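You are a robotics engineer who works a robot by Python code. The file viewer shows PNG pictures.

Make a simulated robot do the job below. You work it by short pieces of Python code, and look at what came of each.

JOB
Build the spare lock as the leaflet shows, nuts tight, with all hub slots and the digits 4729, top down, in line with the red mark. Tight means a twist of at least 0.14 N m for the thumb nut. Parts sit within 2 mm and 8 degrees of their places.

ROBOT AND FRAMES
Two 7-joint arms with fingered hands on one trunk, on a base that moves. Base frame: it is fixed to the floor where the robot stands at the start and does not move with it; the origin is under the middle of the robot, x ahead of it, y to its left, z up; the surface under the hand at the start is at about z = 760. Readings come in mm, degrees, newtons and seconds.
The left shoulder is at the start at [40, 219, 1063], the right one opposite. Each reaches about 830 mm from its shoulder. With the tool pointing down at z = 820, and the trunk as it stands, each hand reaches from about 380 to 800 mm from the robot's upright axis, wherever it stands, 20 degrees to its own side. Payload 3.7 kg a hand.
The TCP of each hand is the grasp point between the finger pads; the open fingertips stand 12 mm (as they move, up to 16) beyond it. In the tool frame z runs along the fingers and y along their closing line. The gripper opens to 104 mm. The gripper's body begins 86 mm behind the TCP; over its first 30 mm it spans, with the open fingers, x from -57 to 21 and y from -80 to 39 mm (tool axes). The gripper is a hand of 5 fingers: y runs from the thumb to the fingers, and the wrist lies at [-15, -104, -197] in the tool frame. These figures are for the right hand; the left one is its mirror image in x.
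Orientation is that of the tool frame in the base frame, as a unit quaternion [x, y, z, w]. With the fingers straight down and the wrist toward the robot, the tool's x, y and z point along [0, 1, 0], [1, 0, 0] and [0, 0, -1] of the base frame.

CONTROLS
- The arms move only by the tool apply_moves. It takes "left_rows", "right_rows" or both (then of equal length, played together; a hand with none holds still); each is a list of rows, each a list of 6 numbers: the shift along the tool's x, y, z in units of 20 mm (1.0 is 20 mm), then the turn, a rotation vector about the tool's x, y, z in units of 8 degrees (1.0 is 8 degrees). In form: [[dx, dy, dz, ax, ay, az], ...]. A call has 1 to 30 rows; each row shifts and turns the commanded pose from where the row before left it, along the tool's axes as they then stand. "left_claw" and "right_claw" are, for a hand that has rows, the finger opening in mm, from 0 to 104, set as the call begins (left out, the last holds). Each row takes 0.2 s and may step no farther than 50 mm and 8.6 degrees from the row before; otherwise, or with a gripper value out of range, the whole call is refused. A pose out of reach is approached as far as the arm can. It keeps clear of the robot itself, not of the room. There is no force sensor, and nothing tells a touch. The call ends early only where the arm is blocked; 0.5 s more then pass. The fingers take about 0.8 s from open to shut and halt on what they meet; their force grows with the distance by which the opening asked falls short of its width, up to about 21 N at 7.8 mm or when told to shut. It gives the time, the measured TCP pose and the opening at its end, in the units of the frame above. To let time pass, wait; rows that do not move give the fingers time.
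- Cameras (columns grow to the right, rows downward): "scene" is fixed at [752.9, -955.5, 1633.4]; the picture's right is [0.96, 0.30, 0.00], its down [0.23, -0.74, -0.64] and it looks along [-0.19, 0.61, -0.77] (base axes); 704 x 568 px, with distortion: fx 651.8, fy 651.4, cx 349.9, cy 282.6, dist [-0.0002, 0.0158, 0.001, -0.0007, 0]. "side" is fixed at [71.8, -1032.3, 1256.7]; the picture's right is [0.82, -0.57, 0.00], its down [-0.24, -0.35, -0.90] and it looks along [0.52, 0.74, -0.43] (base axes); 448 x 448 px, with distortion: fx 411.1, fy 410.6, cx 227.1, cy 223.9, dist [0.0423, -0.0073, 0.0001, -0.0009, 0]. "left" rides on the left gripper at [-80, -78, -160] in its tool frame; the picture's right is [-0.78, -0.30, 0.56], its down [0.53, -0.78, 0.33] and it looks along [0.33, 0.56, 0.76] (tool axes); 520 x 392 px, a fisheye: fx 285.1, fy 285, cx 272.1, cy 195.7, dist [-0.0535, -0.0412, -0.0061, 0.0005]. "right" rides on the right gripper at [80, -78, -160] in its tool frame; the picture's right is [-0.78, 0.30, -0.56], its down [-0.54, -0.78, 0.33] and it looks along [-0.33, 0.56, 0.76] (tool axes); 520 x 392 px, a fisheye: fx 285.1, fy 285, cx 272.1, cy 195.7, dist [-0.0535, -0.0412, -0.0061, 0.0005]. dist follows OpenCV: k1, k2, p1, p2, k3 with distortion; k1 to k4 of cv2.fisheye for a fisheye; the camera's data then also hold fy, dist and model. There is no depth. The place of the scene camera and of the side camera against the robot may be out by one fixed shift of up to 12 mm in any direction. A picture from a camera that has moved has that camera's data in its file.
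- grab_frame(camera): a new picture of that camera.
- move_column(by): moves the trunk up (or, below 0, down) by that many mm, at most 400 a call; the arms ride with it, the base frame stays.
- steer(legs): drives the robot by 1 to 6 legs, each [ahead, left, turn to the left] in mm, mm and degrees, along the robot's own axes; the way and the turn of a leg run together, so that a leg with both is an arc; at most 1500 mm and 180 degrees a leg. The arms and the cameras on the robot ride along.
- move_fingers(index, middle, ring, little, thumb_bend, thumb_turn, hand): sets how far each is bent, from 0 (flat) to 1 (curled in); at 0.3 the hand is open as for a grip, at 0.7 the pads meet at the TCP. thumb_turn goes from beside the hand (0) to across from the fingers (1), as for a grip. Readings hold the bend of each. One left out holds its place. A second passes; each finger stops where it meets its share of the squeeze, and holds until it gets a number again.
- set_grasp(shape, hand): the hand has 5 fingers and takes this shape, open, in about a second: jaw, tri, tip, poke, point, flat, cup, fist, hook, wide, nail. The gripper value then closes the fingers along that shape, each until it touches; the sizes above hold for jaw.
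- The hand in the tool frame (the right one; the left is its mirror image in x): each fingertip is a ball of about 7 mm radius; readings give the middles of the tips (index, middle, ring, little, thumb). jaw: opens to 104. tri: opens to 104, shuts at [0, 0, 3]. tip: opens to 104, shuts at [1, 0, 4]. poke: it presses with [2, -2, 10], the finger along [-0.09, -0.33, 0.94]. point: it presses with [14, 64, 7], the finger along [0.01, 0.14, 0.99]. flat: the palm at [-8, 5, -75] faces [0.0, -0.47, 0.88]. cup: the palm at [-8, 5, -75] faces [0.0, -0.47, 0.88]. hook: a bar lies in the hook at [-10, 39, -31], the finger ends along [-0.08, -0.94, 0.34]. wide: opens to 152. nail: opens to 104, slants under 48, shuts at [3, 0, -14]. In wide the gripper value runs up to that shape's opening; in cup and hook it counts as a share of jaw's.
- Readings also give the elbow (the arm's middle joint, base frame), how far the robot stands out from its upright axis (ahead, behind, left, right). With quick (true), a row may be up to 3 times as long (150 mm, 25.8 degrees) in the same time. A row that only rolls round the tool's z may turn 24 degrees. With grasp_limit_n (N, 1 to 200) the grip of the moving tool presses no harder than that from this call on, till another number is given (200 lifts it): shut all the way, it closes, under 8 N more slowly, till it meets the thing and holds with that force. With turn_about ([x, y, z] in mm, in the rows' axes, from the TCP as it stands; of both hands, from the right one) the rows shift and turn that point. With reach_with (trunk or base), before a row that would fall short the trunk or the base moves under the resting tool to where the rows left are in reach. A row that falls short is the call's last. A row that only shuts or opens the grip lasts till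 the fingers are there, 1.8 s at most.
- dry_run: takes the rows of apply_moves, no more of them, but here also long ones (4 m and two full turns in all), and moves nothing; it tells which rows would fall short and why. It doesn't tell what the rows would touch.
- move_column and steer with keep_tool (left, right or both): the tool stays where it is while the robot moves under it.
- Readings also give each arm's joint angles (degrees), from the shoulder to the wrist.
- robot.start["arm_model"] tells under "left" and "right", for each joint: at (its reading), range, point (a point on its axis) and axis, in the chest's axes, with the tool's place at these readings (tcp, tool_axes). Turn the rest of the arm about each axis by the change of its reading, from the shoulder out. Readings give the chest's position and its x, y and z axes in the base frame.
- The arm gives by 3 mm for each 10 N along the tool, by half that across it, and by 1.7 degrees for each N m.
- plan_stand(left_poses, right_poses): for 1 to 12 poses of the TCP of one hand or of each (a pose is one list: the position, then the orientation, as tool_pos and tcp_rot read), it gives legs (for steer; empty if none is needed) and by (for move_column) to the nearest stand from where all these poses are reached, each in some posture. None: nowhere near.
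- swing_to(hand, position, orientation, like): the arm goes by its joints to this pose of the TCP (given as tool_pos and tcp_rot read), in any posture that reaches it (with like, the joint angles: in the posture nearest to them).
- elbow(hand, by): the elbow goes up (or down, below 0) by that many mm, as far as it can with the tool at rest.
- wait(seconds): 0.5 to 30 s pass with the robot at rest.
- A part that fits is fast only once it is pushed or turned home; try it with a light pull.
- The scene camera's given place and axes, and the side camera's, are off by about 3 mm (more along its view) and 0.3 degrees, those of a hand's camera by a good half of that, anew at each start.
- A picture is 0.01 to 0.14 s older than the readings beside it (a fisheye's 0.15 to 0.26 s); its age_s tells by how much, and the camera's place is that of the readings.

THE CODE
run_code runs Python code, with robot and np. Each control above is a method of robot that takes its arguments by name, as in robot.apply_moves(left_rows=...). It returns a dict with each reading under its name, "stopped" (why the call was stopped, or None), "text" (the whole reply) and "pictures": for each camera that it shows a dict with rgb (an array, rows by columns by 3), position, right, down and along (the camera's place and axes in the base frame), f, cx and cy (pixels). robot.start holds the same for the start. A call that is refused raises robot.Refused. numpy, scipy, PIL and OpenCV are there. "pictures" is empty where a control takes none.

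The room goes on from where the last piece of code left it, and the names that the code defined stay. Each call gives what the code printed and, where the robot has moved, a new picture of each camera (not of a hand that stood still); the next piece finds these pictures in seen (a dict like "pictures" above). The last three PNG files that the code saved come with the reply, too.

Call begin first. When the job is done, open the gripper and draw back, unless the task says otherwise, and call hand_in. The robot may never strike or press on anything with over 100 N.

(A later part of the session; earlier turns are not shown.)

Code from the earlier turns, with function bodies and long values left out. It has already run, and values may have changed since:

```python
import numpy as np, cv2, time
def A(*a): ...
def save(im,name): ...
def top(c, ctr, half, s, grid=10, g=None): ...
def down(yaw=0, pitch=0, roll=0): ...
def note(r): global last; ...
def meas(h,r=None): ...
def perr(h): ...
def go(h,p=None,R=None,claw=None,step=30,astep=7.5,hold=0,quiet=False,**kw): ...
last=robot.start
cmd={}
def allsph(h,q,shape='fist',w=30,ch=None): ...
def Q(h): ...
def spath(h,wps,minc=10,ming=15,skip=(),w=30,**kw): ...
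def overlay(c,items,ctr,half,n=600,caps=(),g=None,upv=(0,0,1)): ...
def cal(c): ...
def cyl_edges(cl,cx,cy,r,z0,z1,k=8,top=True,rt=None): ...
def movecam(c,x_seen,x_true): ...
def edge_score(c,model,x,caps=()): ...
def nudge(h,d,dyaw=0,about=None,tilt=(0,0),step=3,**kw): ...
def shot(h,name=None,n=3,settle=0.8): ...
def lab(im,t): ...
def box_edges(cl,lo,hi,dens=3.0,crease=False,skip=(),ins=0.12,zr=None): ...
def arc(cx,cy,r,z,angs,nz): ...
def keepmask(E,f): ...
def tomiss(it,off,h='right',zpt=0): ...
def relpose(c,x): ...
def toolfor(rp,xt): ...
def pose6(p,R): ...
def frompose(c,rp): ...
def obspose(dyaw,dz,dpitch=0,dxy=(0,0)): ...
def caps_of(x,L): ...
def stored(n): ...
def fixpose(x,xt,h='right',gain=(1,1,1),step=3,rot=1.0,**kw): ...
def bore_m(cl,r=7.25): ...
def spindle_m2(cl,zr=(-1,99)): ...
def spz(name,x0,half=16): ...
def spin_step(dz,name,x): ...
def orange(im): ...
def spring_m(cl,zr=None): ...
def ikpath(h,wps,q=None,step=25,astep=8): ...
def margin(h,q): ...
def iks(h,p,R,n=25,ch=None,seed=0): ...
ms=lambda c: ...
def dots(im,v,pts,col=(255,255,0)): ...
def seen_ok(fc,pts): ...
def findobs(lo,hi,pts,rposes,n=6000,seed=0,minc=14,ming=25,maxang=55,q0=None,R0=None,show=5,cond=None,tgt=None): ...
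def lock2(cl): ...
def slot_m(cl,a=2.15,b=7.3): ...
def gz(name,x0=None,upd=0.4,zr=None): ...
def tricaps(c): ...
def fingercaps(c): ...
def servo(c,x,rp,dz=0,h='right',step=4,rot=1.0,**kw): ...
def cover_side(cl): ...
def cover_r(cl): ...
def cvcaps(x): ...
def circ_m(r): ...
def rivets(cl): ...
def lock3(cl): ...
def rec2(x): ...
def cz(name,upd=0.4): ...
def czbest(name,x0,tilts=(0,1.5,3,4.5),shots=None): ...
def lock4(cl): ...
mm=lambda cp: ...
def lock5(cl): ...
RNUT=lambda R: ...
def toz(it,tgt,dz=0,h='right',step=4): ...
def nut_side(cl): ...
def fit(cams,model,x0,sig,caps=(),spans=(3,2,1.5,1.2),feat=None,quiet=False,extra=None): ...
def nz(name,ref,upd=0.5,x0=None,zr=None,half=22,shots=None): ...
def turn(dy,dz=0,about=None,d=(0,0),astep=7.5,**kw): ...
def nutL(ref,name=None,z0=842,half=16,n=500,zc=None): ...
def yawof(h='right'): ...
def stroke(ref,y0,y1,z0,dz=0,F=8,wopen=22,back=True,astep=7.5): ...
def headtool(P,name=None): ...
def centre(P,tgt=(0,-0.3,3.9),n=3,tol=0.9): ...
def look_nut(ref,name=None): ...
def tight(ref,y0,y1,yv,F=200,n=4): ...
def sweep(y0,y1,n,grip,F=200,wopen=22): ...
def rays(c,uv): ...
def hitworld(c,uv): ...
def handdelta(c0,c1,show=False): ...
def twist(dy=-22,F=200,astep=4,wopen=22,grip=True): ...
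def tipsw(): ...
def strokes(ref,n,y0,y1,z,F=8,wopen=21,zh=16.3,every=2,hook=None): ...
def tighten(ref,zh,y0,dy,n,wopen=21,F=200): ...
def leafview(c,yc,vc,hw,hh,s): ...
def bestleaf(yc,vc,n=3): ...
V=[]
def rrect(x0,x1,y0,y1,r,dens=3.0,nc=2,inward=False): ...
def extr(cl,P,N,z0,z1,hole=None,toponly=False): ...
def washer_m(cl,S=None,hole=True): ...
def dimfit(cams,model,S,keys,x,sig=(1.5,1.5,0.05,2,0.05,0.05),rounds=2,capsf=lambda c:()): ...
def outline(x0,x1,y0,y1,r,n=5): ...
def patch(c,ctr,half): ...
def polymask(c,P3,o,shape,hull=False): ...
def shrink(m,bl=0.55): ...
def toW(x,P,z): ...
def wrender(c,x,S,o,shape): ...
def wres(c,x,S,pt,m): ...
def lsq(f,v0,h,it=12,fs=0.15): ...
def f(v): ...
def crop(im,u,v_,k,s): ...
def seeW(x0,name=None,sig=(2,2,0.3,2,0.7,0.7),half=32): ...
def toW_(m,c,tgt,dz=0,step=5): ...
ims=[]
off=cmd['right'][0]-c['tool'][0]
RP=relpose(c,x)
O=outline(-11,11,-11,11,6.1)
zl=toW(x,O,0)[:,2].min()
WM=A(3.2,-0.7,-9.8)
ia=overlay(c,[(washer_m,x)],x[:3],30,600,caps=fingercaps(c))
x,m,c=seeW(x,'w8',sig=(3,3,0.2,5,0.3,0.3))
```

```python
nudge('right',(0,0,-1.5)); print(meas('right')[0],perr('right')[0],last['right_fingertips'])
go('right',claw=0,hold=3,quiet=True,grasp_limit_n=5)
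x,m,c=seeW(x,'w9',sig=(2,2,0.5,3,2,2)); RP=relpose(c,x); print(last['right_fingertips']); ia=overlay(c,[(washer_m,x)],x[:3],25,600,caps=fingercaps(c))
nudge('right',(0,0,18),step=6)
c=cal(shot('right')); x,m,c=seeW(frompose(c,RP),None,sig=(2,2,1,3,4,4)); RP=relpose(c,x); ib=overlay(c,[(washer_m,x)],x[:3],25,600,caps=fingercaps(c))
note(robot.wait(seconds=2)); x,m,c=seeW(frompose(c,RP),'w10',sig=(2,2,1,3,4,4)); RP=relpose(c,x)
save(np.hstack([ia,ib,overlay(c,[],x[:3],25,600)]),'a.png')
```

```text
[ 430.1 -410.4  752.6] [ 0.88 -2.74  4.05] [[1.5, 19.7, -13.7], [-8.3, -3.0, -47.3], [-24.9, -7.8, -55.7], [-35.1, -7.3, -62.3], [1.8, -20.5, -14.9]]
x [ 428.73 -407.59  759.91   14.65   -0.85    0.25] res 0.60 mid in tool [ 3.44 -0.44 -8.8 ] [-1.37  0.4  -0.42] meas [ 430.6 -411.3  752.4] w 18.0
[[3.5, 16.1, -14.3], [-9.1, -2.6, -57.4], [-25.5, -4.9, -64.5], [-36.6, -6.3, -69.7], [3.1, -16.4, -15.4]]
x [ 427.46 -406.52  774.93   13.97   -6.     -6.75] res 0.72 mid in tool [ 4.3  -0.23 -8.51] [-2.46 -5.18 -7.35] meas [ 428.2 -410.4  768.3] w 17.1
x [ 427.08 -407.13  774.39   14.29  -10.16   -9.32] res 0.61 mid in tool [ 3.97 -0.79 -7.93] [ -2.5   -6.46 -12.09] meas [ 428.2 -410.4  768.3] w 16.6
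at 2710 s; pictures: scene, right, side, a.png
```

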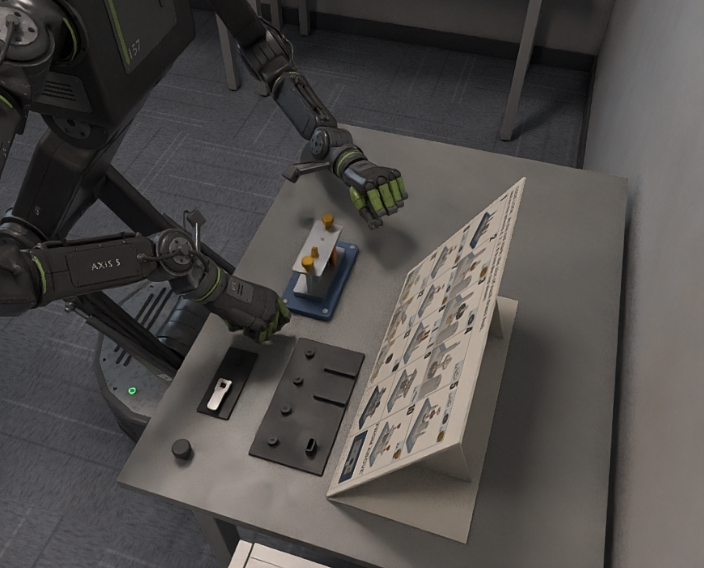

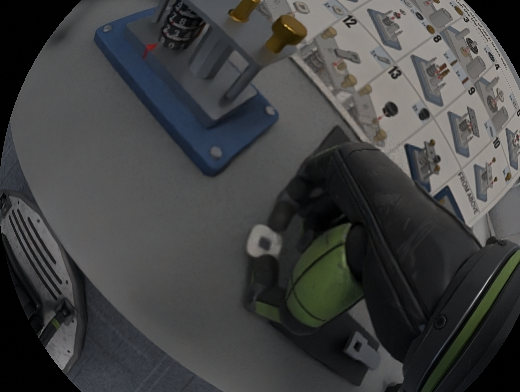

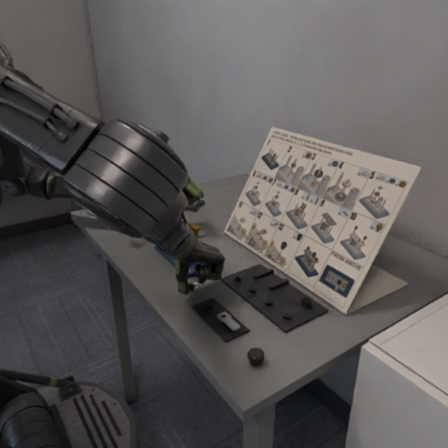

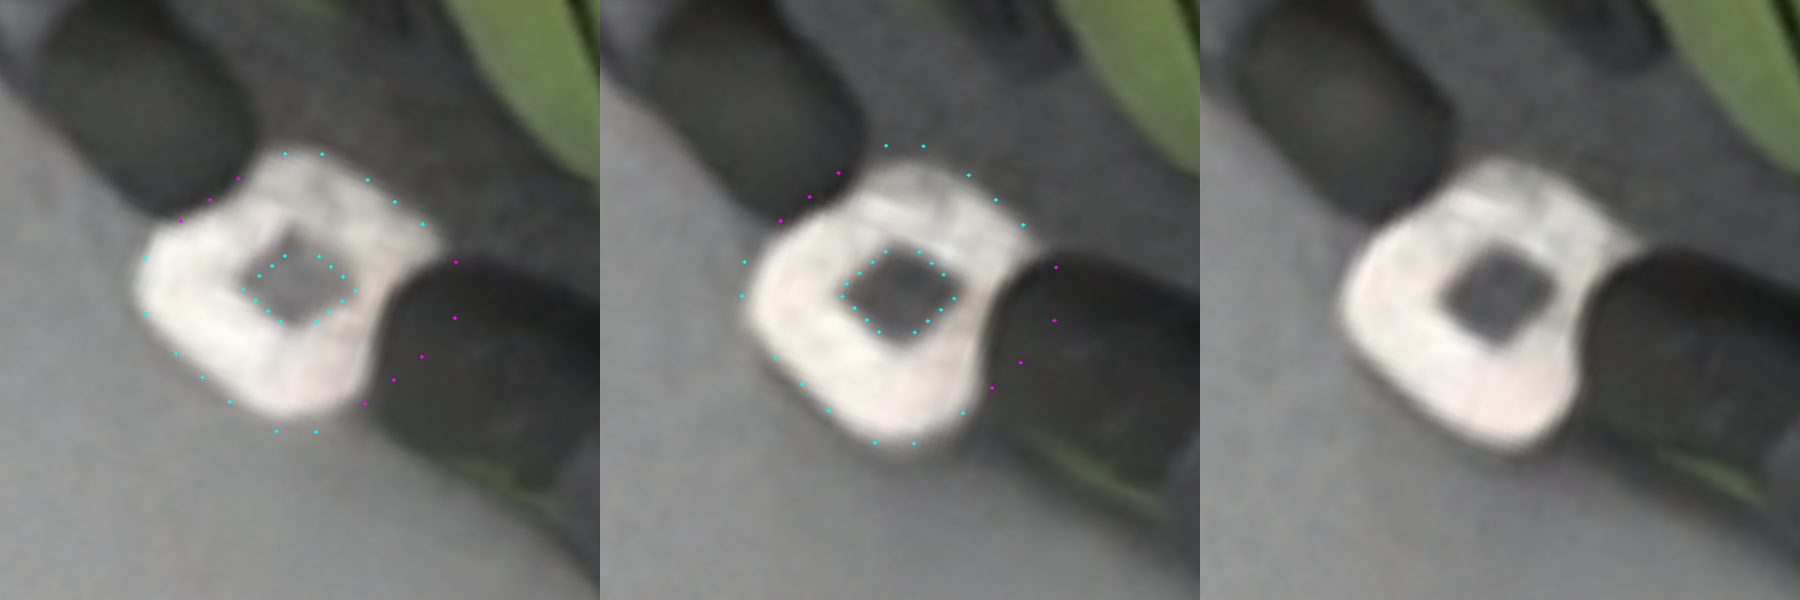

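```python
i0=overlay(c,[],x[:3],20,500); ims=[i0]; xa=x.copy()
for k in range(2):
    note(robot.wait(seconds=4)); x,m,c2=seeW(frompose(c,RP),None,sig=(2,2,1,3,4,4)); c3=dict(c); c3['rgb']=c2['rgb']; ims.append(overlay(c3,[],xa[:3],20,500)); print(last['right_fingertips'][0],last['right_fingertips'][4])
ims.append(np.dstack([ims[0][...,1],ims[2][...,1],ims[2][...,1]]))
save(np.hstack(ims),'a.png')
```

```text
x [ 427.74 -406.93  773.71   14.14  -10.85  -13.94] res 0.71 mid in tool [ 4.04 -0.23 -7.23] [ -3.31 -10.64 -14.15] meas [ 428.2 -410.4  768.3] w 16.6
[3.3, 15.5, -13.5] [2.4, -17.4, -13.7]
x [ 427.86 -407.04  773.92   14.27  -10.3   -15.14] res 0.66 mid in tool [ 3.89 -0.18 -7.43] [ -3.33 -11.94 -13.99] meas [ 428.2 -410.4  768.3] w 16.7
[3.3, 15.5, -13.5] [3.2, -16.5, -15.4]
at 2719 s; pictures: scene, side, a.png
```

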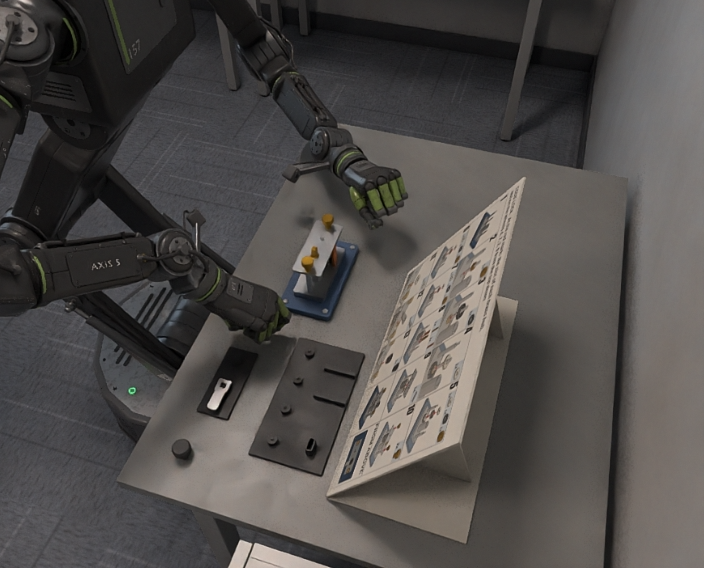

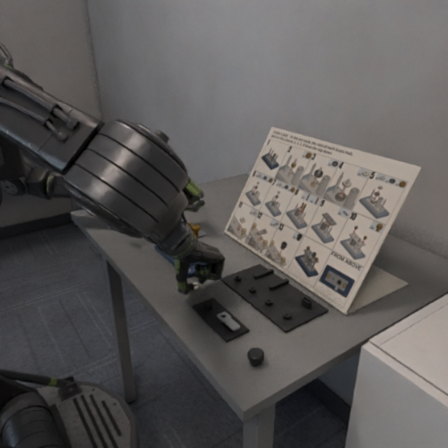

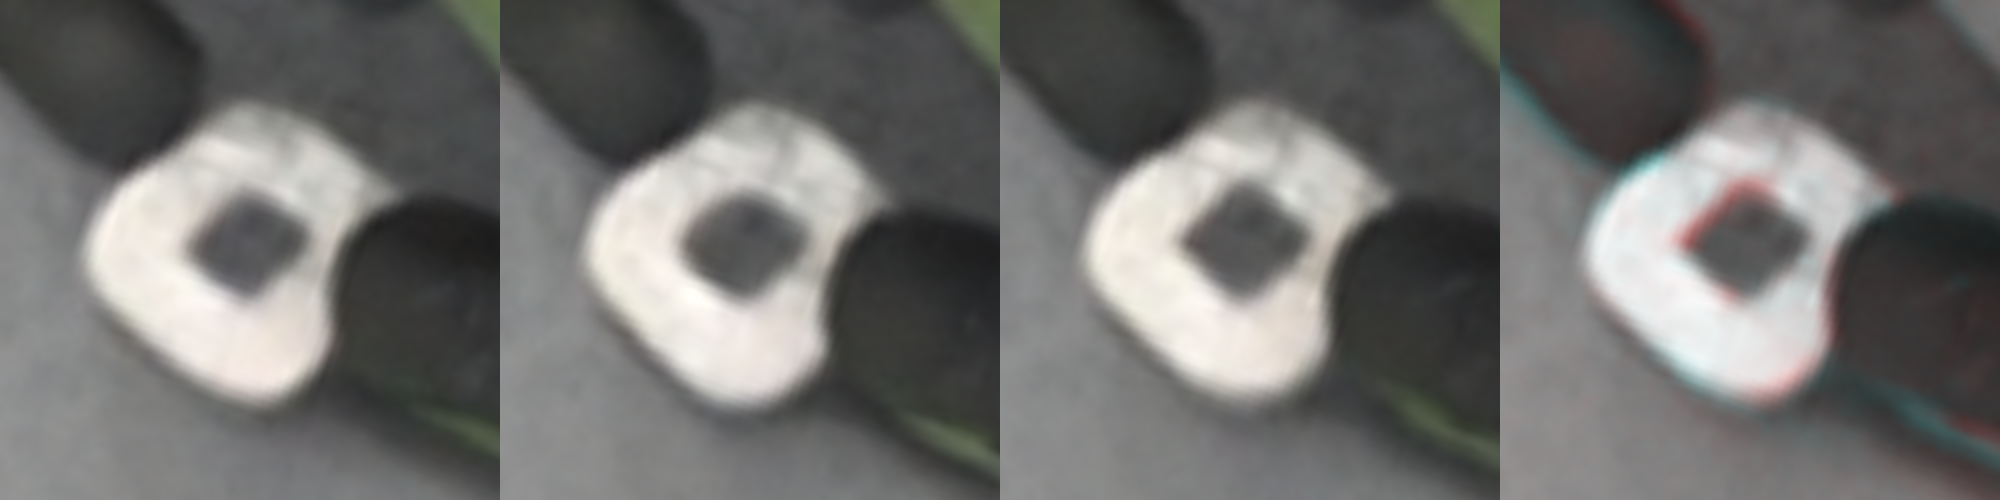

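```python
RP=relpose(c2,x)
off=cmd['right'][0]-c2['tool'][0]
go('right',A(432,-500,800)+off,down(15),quiet=True,step=15)
ca=cal(shot('right','pd0',n=5))
def enh(im,lo=2,hi=75):
    g=im.astype(np.float32).mean(2); a,b=np.percentile(g,[lo,hi]); return np.uint8(np.clip((im.astype(np.float32)-a)/(b-a)*230,0,255))
go('right',A(418,-510,800)+off,down(-35),quiet=True,step=15)
cb=cal(shot('right','pd1',n=5))
ims=[]
for cc in (ca,cb):
    cc2=dict(cc); g=np.float32(cc['rgb']); cc2['rgb']=np.clip((g-25)*4,0,255); ims.append(top(cc2,A(418,-472,773),25,16,grid=5,g=1))
save(np.hstack(ims),'a.png'); print(last['right_width'])
```

```text
16.8
at 2725 s; pictures: scene, right, side, a.png
```

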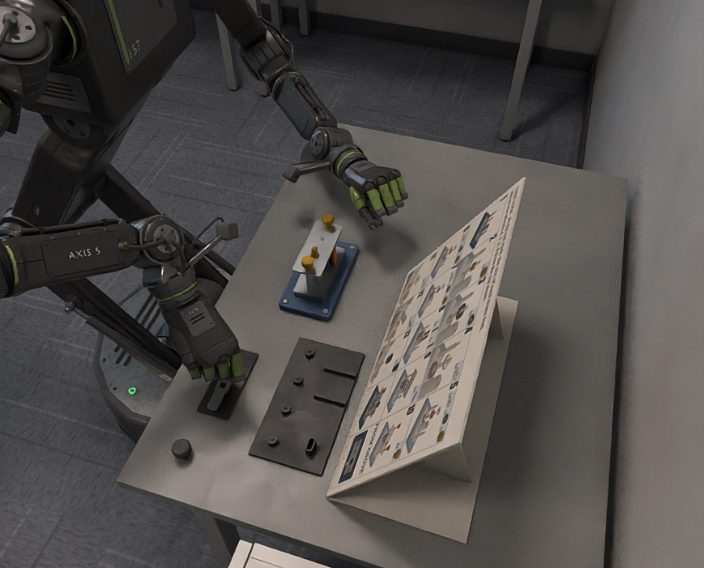

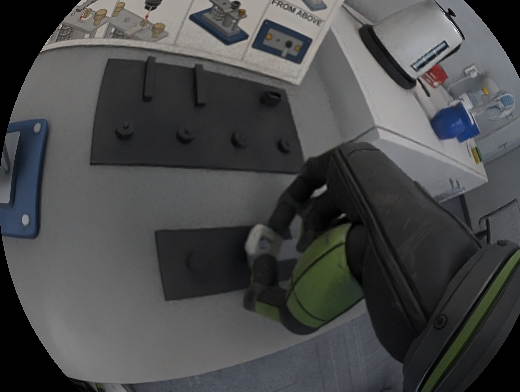

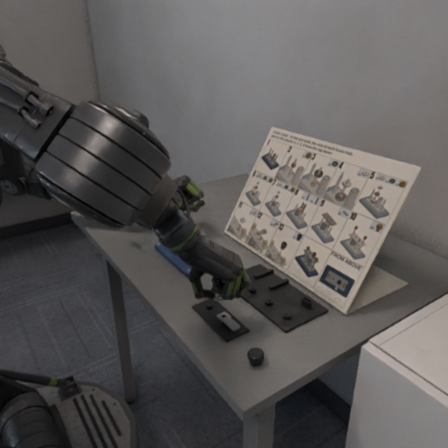

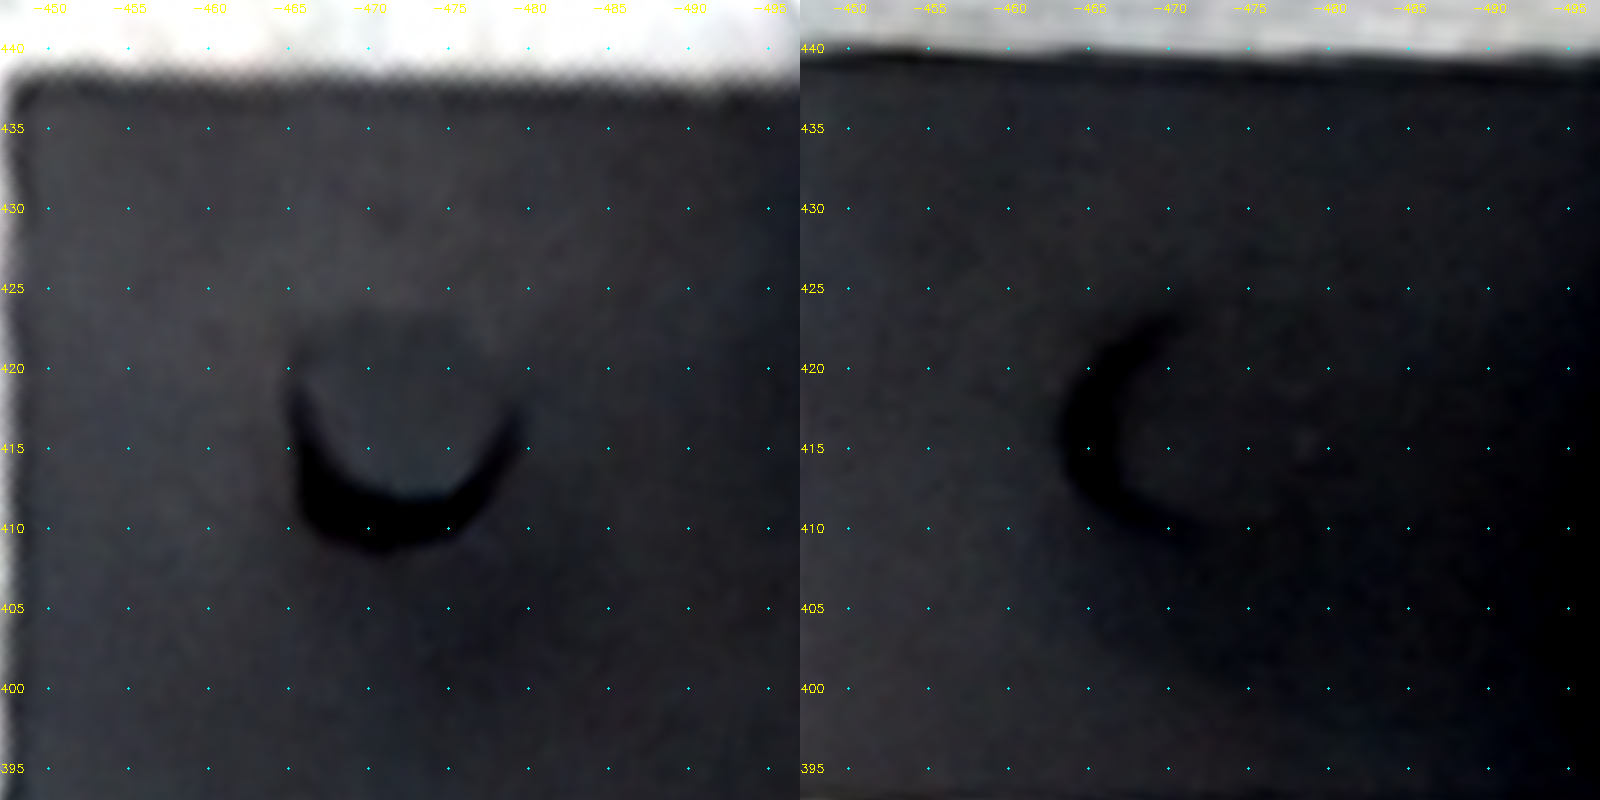

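```python
PED=A(418,-472.7,772)
go('right',A(424,-476,790)+off,down(22),quiet=True,step=15)
c=cal(shot('right')); x,m,c=seeW(frompose(c,RP),None,sig=(2,2,1,4,6,6),half=25); RP=relpose(c,x); ia=overlay(c,[(washer_m,x)],x[:3],22,600,caps=fingercaps(c))
save(np.hstack([ia,overlay(c,[],x[:3],22,600)]),'a.png')
```

```text
x [ 421.84 -471.25  796.2    22.48   -8.12  -16.98] res 0.42 mid in tool [ 4.   -0.49 -7.32] [ -1.34 -12.96 -13.74] meas [ 422.8 -474.4  789.7] w 16.8
at 2728 s; pictures: scene, right, side, a.png
```

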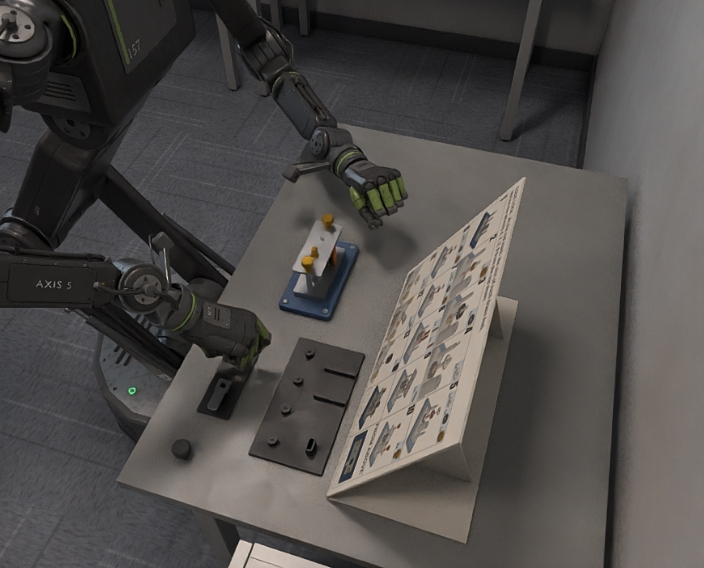

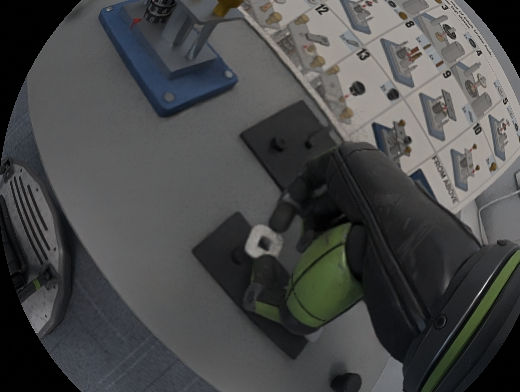

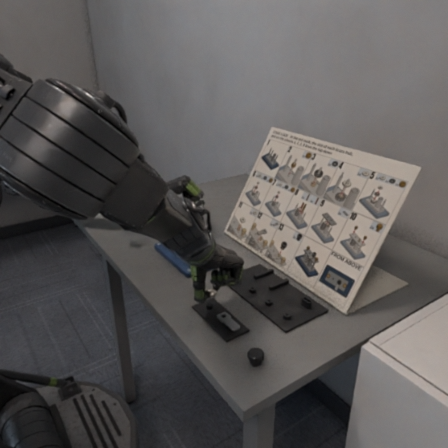

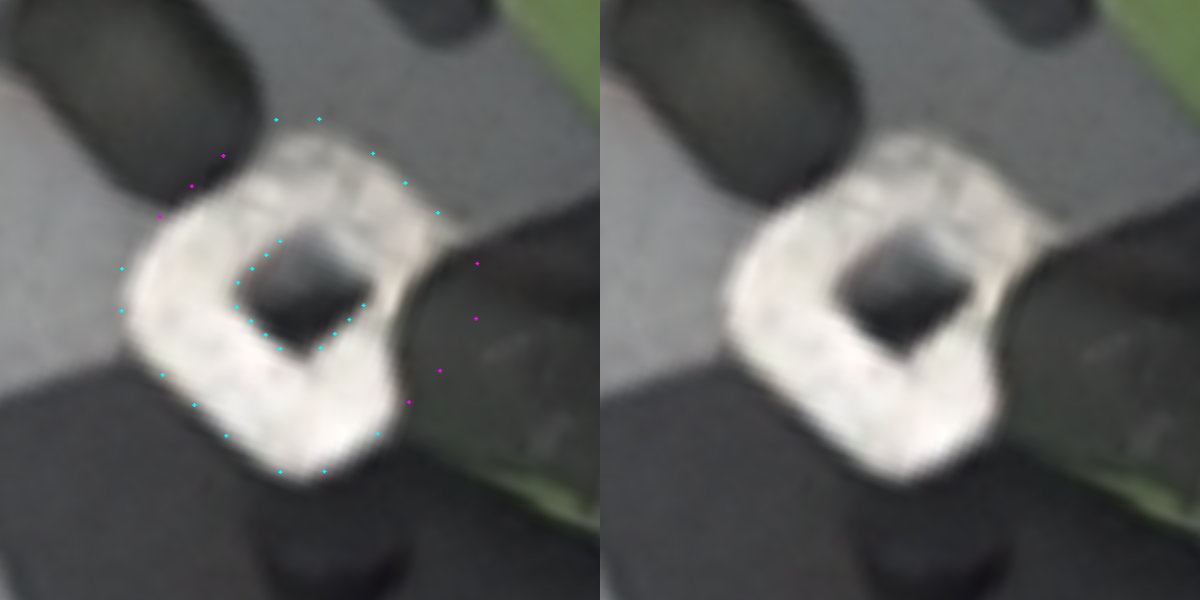

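```python
fixpose(x,[PED[0],PED[1],784,x[3],0,0],rot=0.7,step=6)
c=cal(shot('right')); x,m,c=seeW(frompose(c,RP),None,sig=(2,2,0.7,3,3,3),half=25); RP=relpose(c,x)
sp=allsph('right',Q('right'),'nail',17); o=np.argsort(sp[:,2]-sp[:,3])[:7]; print(np.c_[sp[o],sp[o,2]-sp[o,3]])
nudge('right',A(PED[0],PED[1],776.5)-x[:3],step=4)
c=cal(shot('right')); x,m,c=seeW(frompose(c,RP),None,sig=(2,2,0.7,3,3,3),half=25); RP=relpose(c,x)
ped_m=lambda cl:cyl_edges(cl,0,0,6.4,-8,0,k=3,top=False)+[arc(0,0,6.4,-8,np.degrees(np.arctan2(cl[1],cl[0]))+np.linspace(-70,70,9),-1)]
cc2=dict(c); cc2['rgb']=np.clip((np.float32(c['rgb'])-15)*3,0,255)
save(np.hstack([overlay(c,[(washer_m,x)],x[:3],25,600,caps=fingercaps(c)),overlay(cc2,[(ped_m,A([*PED,0,0,0]))],x[:3],25,600,g=1)]),'a.png')
```

```text
x [ 417.76 -473.84  783.69   22.86   -3.1    -2.69] res 0.52 mid in tool [ 4.03 -0.59 -7.03] [ -0.75 -10.25 -13.26] meas [ 417.5 -476.8  778.2] w 16.8
[[ 450.96 -460.52  789.87    9.    780.87]
 [ 433.97 -467.19  789.7     7.5   782.2 ]
 [ 405.96 -479.22  795.43    7.5   787.93]
 [ 456.98 -473.88  801.79    9.    792.79]
 [ 385.13 -488.9   803.99   10.    793.99]
 [ 470.1  -455.25  805.86   10.5   795.36]
 [ 432.41 -484.29  805.93    8.    797.93]]
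x [ 417.44 -474.08  775.18   23.6    -3.05    0.09] res 0.59 mid in tool [ 3.51 -0.86 -6.74] [  0.26  -7.58 -12.16] meas [ 417.1 -476.9  769.8] w 16.7
at 2735 s; pictures: scene, right, side, a.png
```

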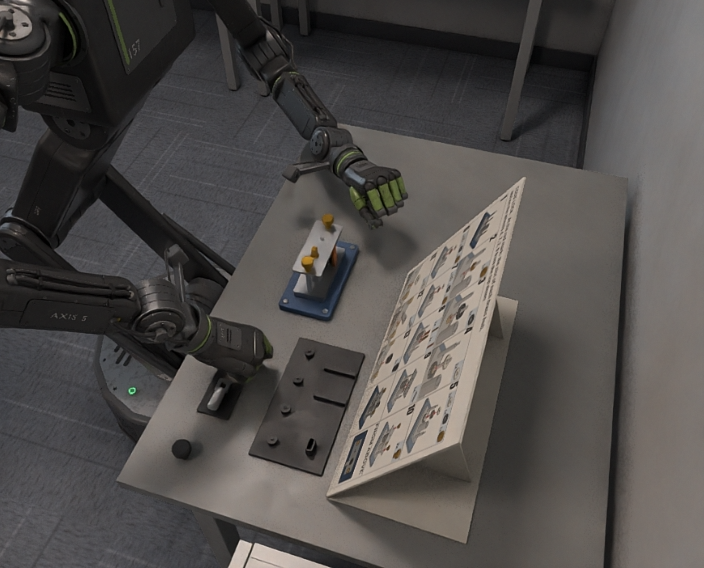

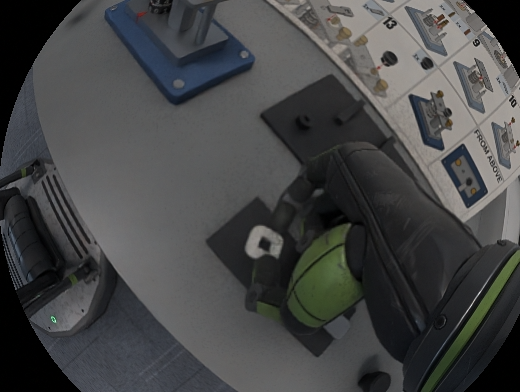

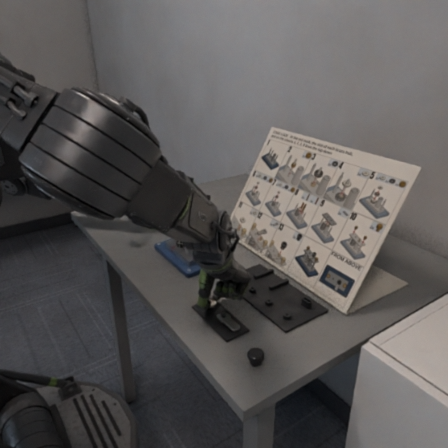

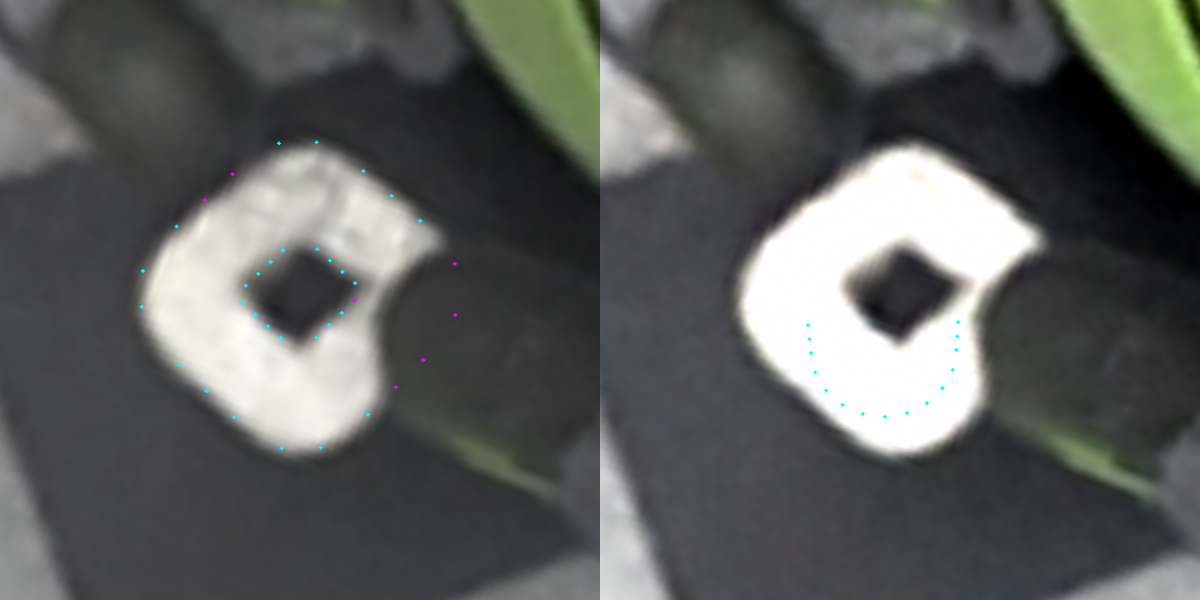

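```python
def tray2_m(cl):
    E=box_edges(cl,(-24.0,-117,0),(24.0,0,4),dens=4)
    return keepmask(E,lambda P:(P[:,1]>-40)&(P[:,2]%4<0.01))
xt0=A([417,-449.5,760,0,0,0]); o=[]
for cc in (ca,cb,c):
    xt=fit([cc],tray2_m,xt0,(3,3,0.01,1,0.01,0.01),caps=fingercaps(cc)+[(x[:3],x[:3]+A(0,0,1),14)]*(cc is c),spans=(6,4,2.5,1.5)); o.append(xt)
save(np.hstack([overlay(cc,[(tray2_m,xt)],A(418,-470,765),45,600) for cc,xt in zip((ca,cb,c),o)]),'a.png')
```

```text
fit [ 417.35 -447.59  760.     -0.22   -0.     -0.  ] sd [0.24 0.12 0.01 0.44 0.01 0.01] res 0.30 n [21]
fit [ 417.7  -447.35  760.     -0.13   -0.     -0.  ] sd [0.23 0.11 0.01 0.42 0.01 0.01] res 0.31 n [21]
fit [ 416.33 -447.43  760.     -0.27   -0.     -0.  ] sd [0.2  0.09 0.01 0.39 0.01 0.01] res 0.22 n [20]
at 2735 s; pictures: a.png
```

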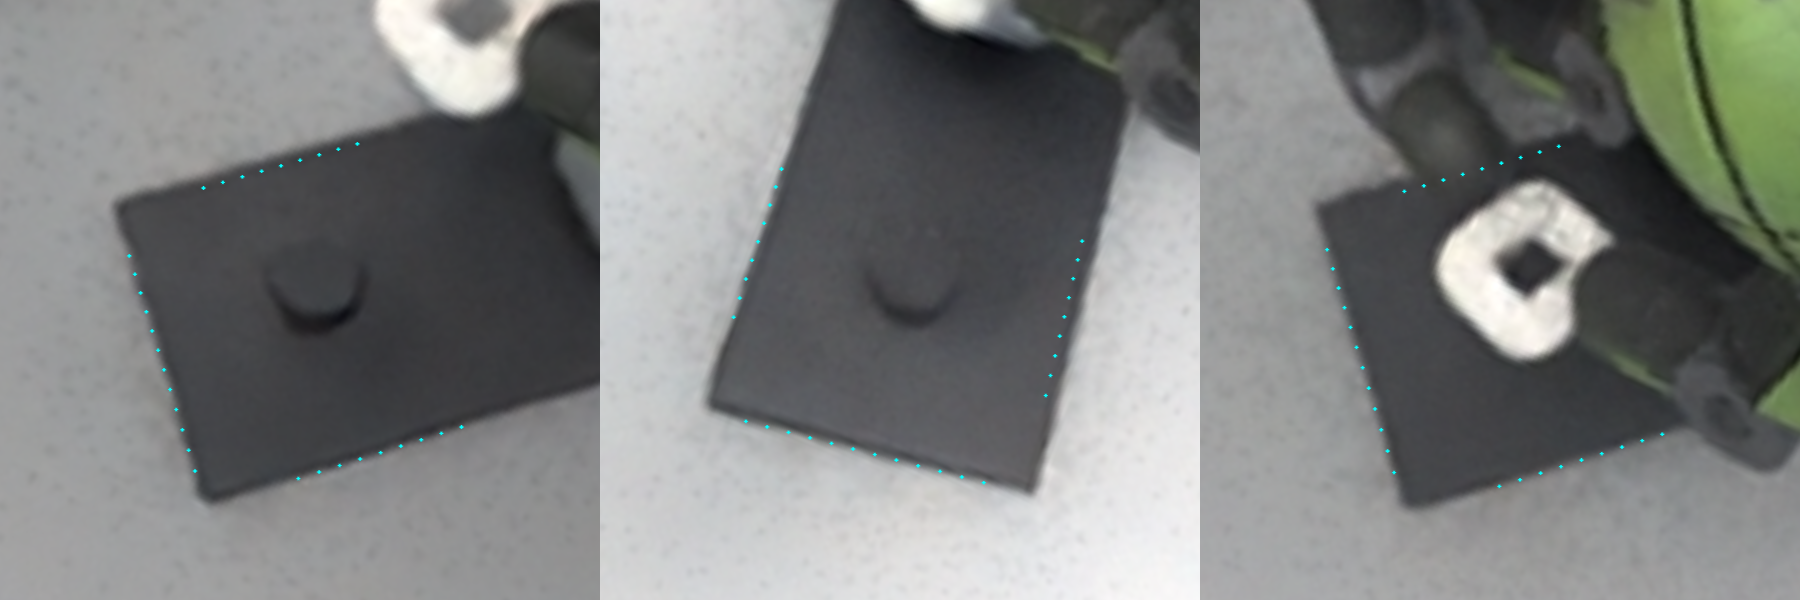

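```python
nudge('right',(0,1.0,-4.2),step=2)
c=cal(shot('right')); x,m,c=seeW(frompose(c,RP),None,sig=(2,2,0.7,3,3,3),half=25); ia=overlay(c,[(washer_m,x)],x[:3],25,600,caps=fingercaps(c))
if np.hypot(x[0]-417.5,x[1]+472.9)<2.5 and x[2]<773.2:
    go('right',claw=26,hold=4,quiet=True)
    nudge('right',(0,0,15),step=4)
    x,m,c=seeW(A([x[0],x[1],772,x[3],0,0]),'w11',sig=(2,2,0.5,4,2,2),half=25)
save(np.hstack([ia,overlay(c,[(washer_m,x)],x[:3],25,600,caps=fingercaps(c))]),'a.png')
```

```text
x [ 417.59 -472.6   773.64   24.33   -1.07   -2.27] res 0.47 mid in tool [ 3.33 -0.94 -6.96] [  1.06 -10.4  -11.18] meas [ 418.4 -475.7  767.8] w 17.3
at 2737 s; pictures: scene, side, a.png
```

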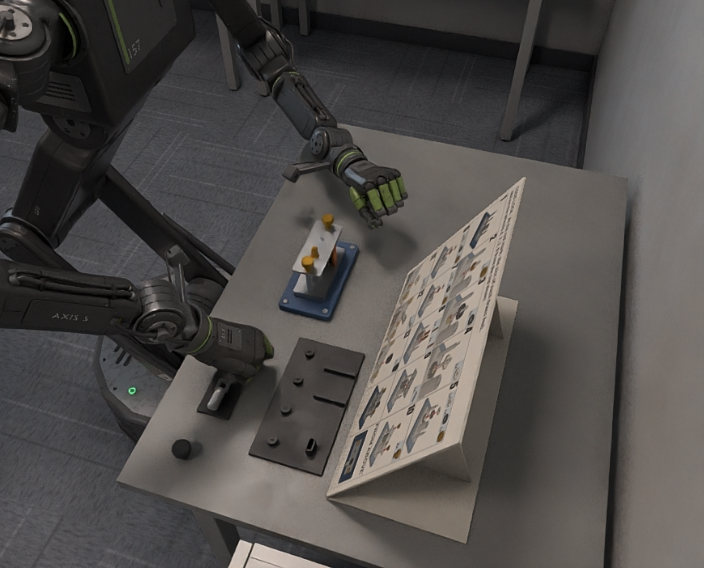

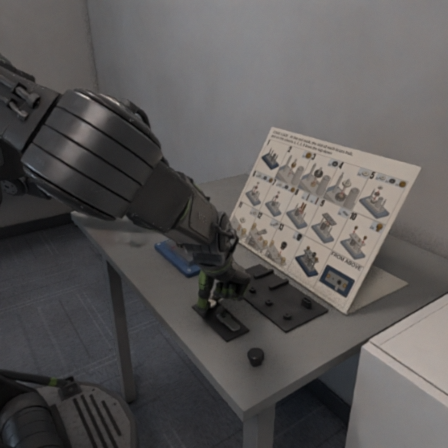

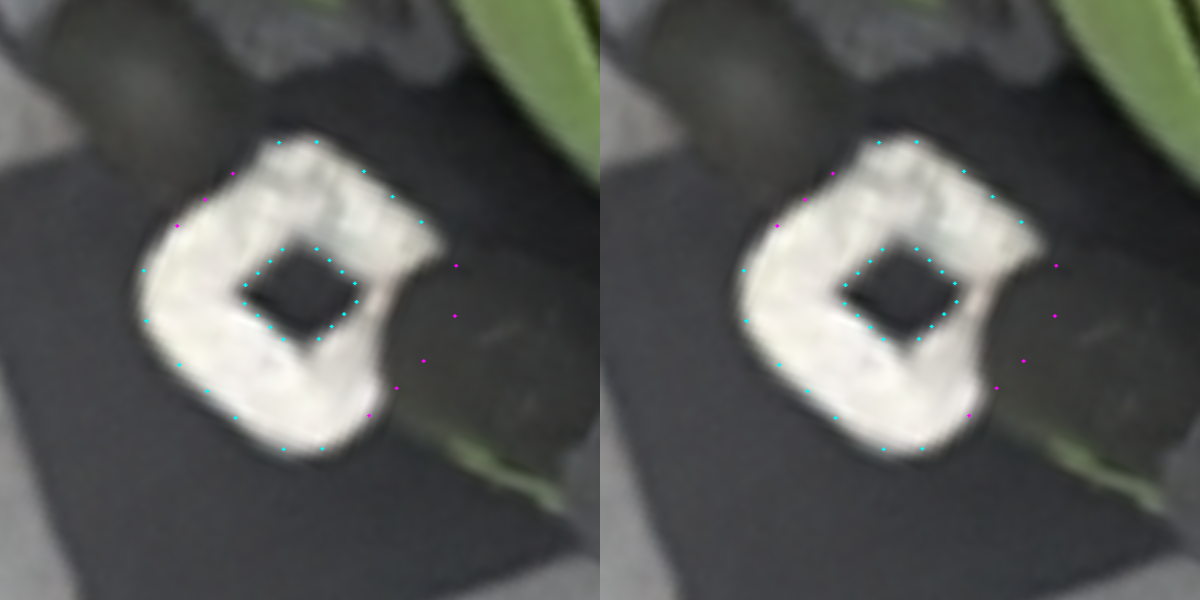

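```python
nudge('right',(0,0,-1.5),step=2)
c=cal(shot('right')); x,m,c=seeW(frompose(c,RP),None,sig=(2,2,0.7,3,3,3),half=25); ia=overlay(c,[(washer_m,x)],x[:3],25,600,caps=fingercaps(c)); print(perr('right'))
if np.hypot(x[0]-417.5,x[1]+472.9)<2.5 and x[2]<774:
    go('right',claw=26,hold=4,quiet=True)
    nudge('right',(0,0,15),step=4)
    x,m,c=seeW(A([x[0],x[1],772.5,x[3],0,0]),'w11',sig=(2,2,0.5,4,2,2),half=25)
save(np.hstack([ia,overlay(c,[(washer_m,x)],x[:3],25,600,caps=fingercaps(c))]),'a.png')
```

```text
x [ 419.16 -472.79  770.87   23.7    -2.31   -3.86] res 0.58 mid in tool [ 3.23  0.01 -7.28] [  0.07 -11.44 -12.93] meas [ 418.  -475.4  765.1] w 16.1
(array([-1.32, -3.7 ,  2.36]), array([-0.45, -0.31,  0.43]))
x [ 418.81 -471.49  772.67   22.06   -0.17   -2.21] res 0.55 mid in tool [2.02 2.15 4.3 ] [ -1.02 -10.84 -10.28] meas [ 418.8 -475.1  778.9] w 25.9
at 2743 s; pictures: scene, right, side, a.png
```

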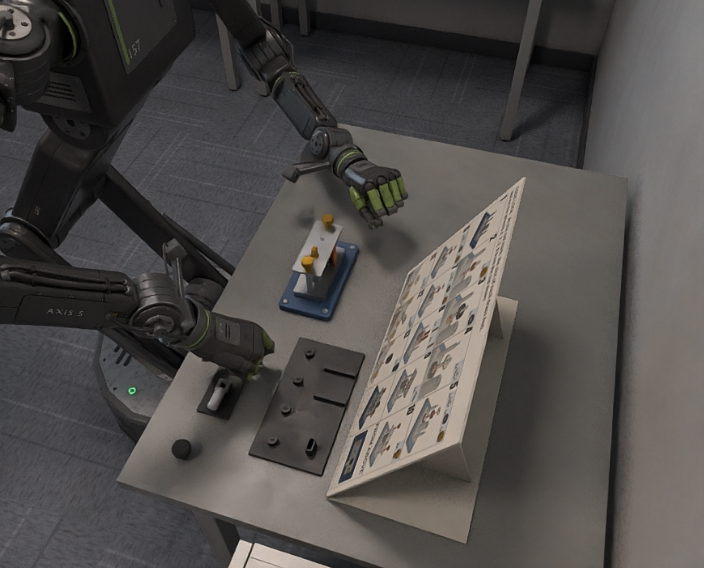

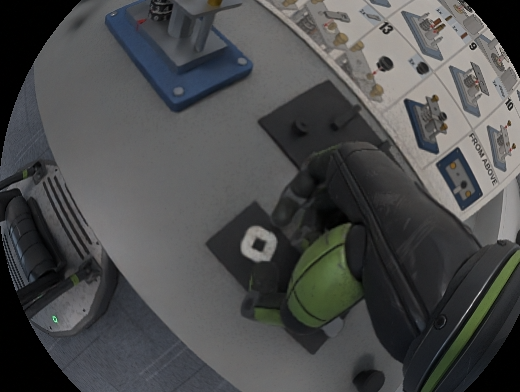

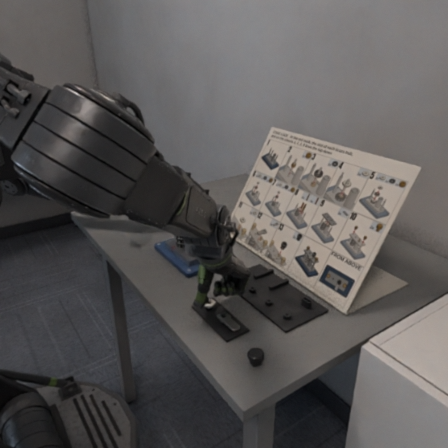

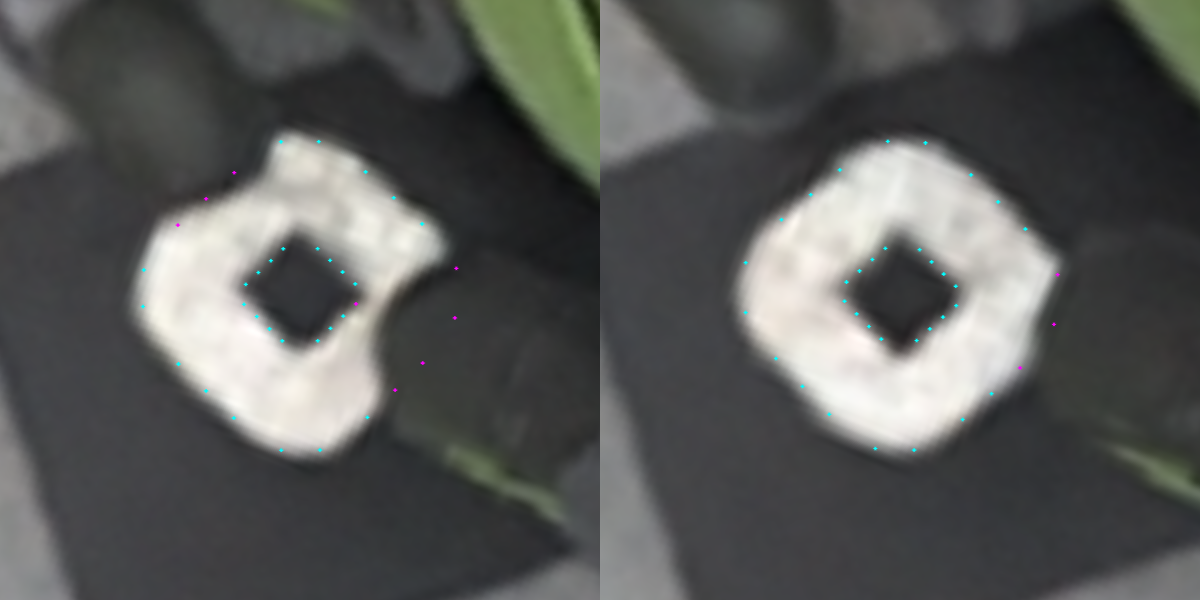

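```python
go('right',A(430,-490,860),down(22),quiet=True,step=15)
note(robot.set_grasp(shape='tri',hand='right')); go('right',claw=31,hold=4,quiet=True)
V2=[]
for i,(p,yw) in enumerate([((440,-520,815),22),((452,-575,815),10),((405,-575,815),-45),((400,-525,815),-50),((455,-545,815),70),((470,-500,815),75)]):
    spath('right',[(p,down(yw))],w=31,quiet=True,minc=12)
    V2.append(cal(shot('right','u%d'%i)))
ims=[overlay(c,[],A(418.5,-472,774),22,320) for c in V2]
ims2=[overlay(c,[],A(417,-535,775),38,320) for c in V2]
save(np.vstack([np.hstack(ims),np.hstack(ims2)]),'a.png')
```

```text
at 2762 s; pictures: scene, right, side, a.png
```

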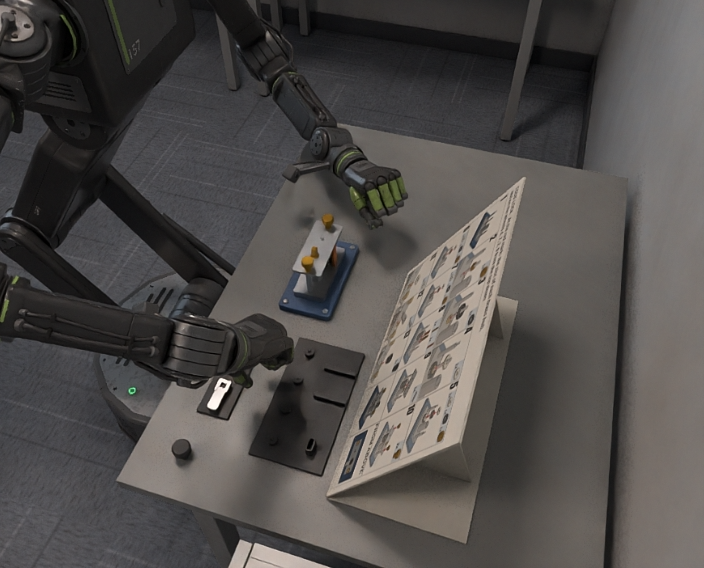

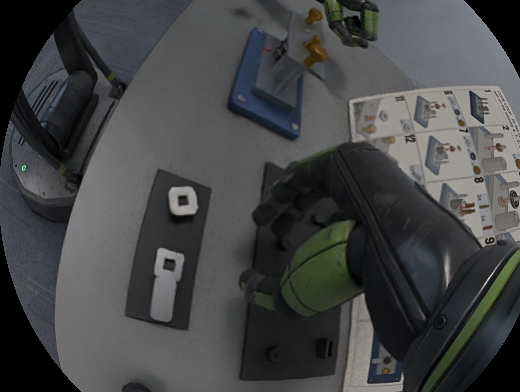

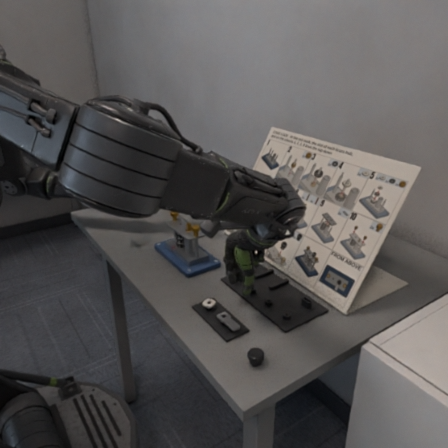

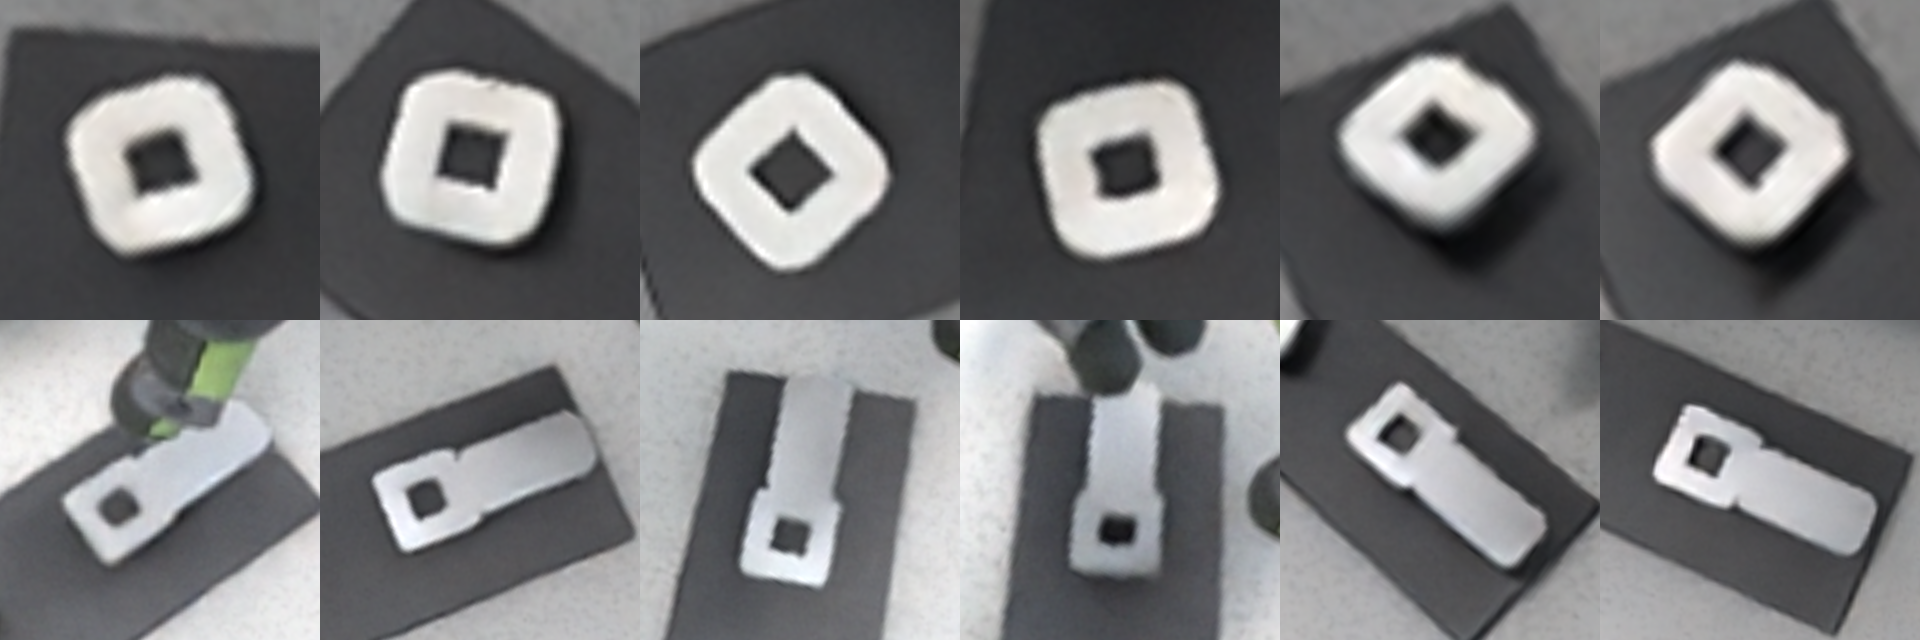

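```python
T2=dict(w=24.5,l=118.0,t=4.0); XT=A([417.4,-447.5,760,-0.2,0,0])
def tray2_m(cl,S=None):
    S=S or T2
    return keepmask(box_edges(cl,(-S['w'],-S['l'],0),(S['w'],0,S['t']),dens=6),lambda P:(P[:,2]<0.01)|(P[:,2]>S['t']-0.01))
OCC=[(A(417,-520,776),A(417,-555,776),14),(A(418.5,-472,774),A(418.5,-472,775),15)]
VA=V2+[V[i] for i in (0,1,2,4,5)]
res=[]
for w in (24,24.5,25,25.5):
    for l in (112,114,116,118,120):
        S=dict(w=w,l=l,t=4.0); rr=[]
        for c in (V2[1],V2[2],V2[4],V2[5]):
            xx=fit([c],lambda cl:tray2_m(cl,S),XT,(2,2,0.3,.3,.05,.05),caps=fingercaps(c)+OCC,spans=(5,3,2),quiet=True); rr.append(edge_score(c,lambda cl:tray2_m(cl,S),xx,fingercaps(c)+OCC))
        res.append((np.mean(rr),w,l))
res.sort(reverse=True); print(res[:5])
T2.update(w=res[0][1],l=res[0][2])
def regT(c,occ=None):
    xx=fit([c],tray2_m,XT,(1.5,1.5,0.8,.2,.1,.1),caps=fingercaps(c)+(OCC if occ is None else occ),spans=(5,3,2,1.5),quiet=True); regT.x=xx
    return movecam(c,xx,XT)
VR=[]
for c in VA: VR.append(regT(c)); print(regT.x-XT,'%.2f'%fit.res)
save(np.hstack([overlay(c,[(tray2_m,XT)],A(417,-505,765),70,480) for c in (VR[1],VR[2],VR[4],VR[8])]),'a.png')
```

```text
[(np.float32(0.8733727), 25, 120), (np.float32(0.83633095), 25, 118), (np.float32(0.833668), 25, 116), (np.float32(0.8316017), 25, 114), (np.float32(0.83092296), 25, 112)]
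[-0.13  0.03  0.23 -0.17  0.    0.01] 0.34
[ 0.29  0.91  0.26 -0.13  0.01  0.01] 0.32
[ 0.07  2.17  0.97 -0.18  0.01 -0.  ] 0.50
[ 0.03  1.69  0.85 -0.04 -0.02 -0.  ] 0.37
[ 1.51  1.23  0.98 -0.14  0.03  0.01] 0.50
[-0.18  0.51  0.99 -0.19  0.02  0.  ] 0.34
[ 1.61  0.5   0.38 -0.15  0.    0.01] 0.42
[ 0.2   1.1   0.13 -0.19  0.01  0.01] 0.33
[-0.19 -0.12  0.71 -0.23  0.04  0.01] 0.44
[-0.64  1.65  1.43 -0.15 -0.02 -0.  ] 0.36
[-0.97  1.58  1.08 -0.11 -0.02  0.  ] 0.39
at 2762 s; pictures: a.png
```

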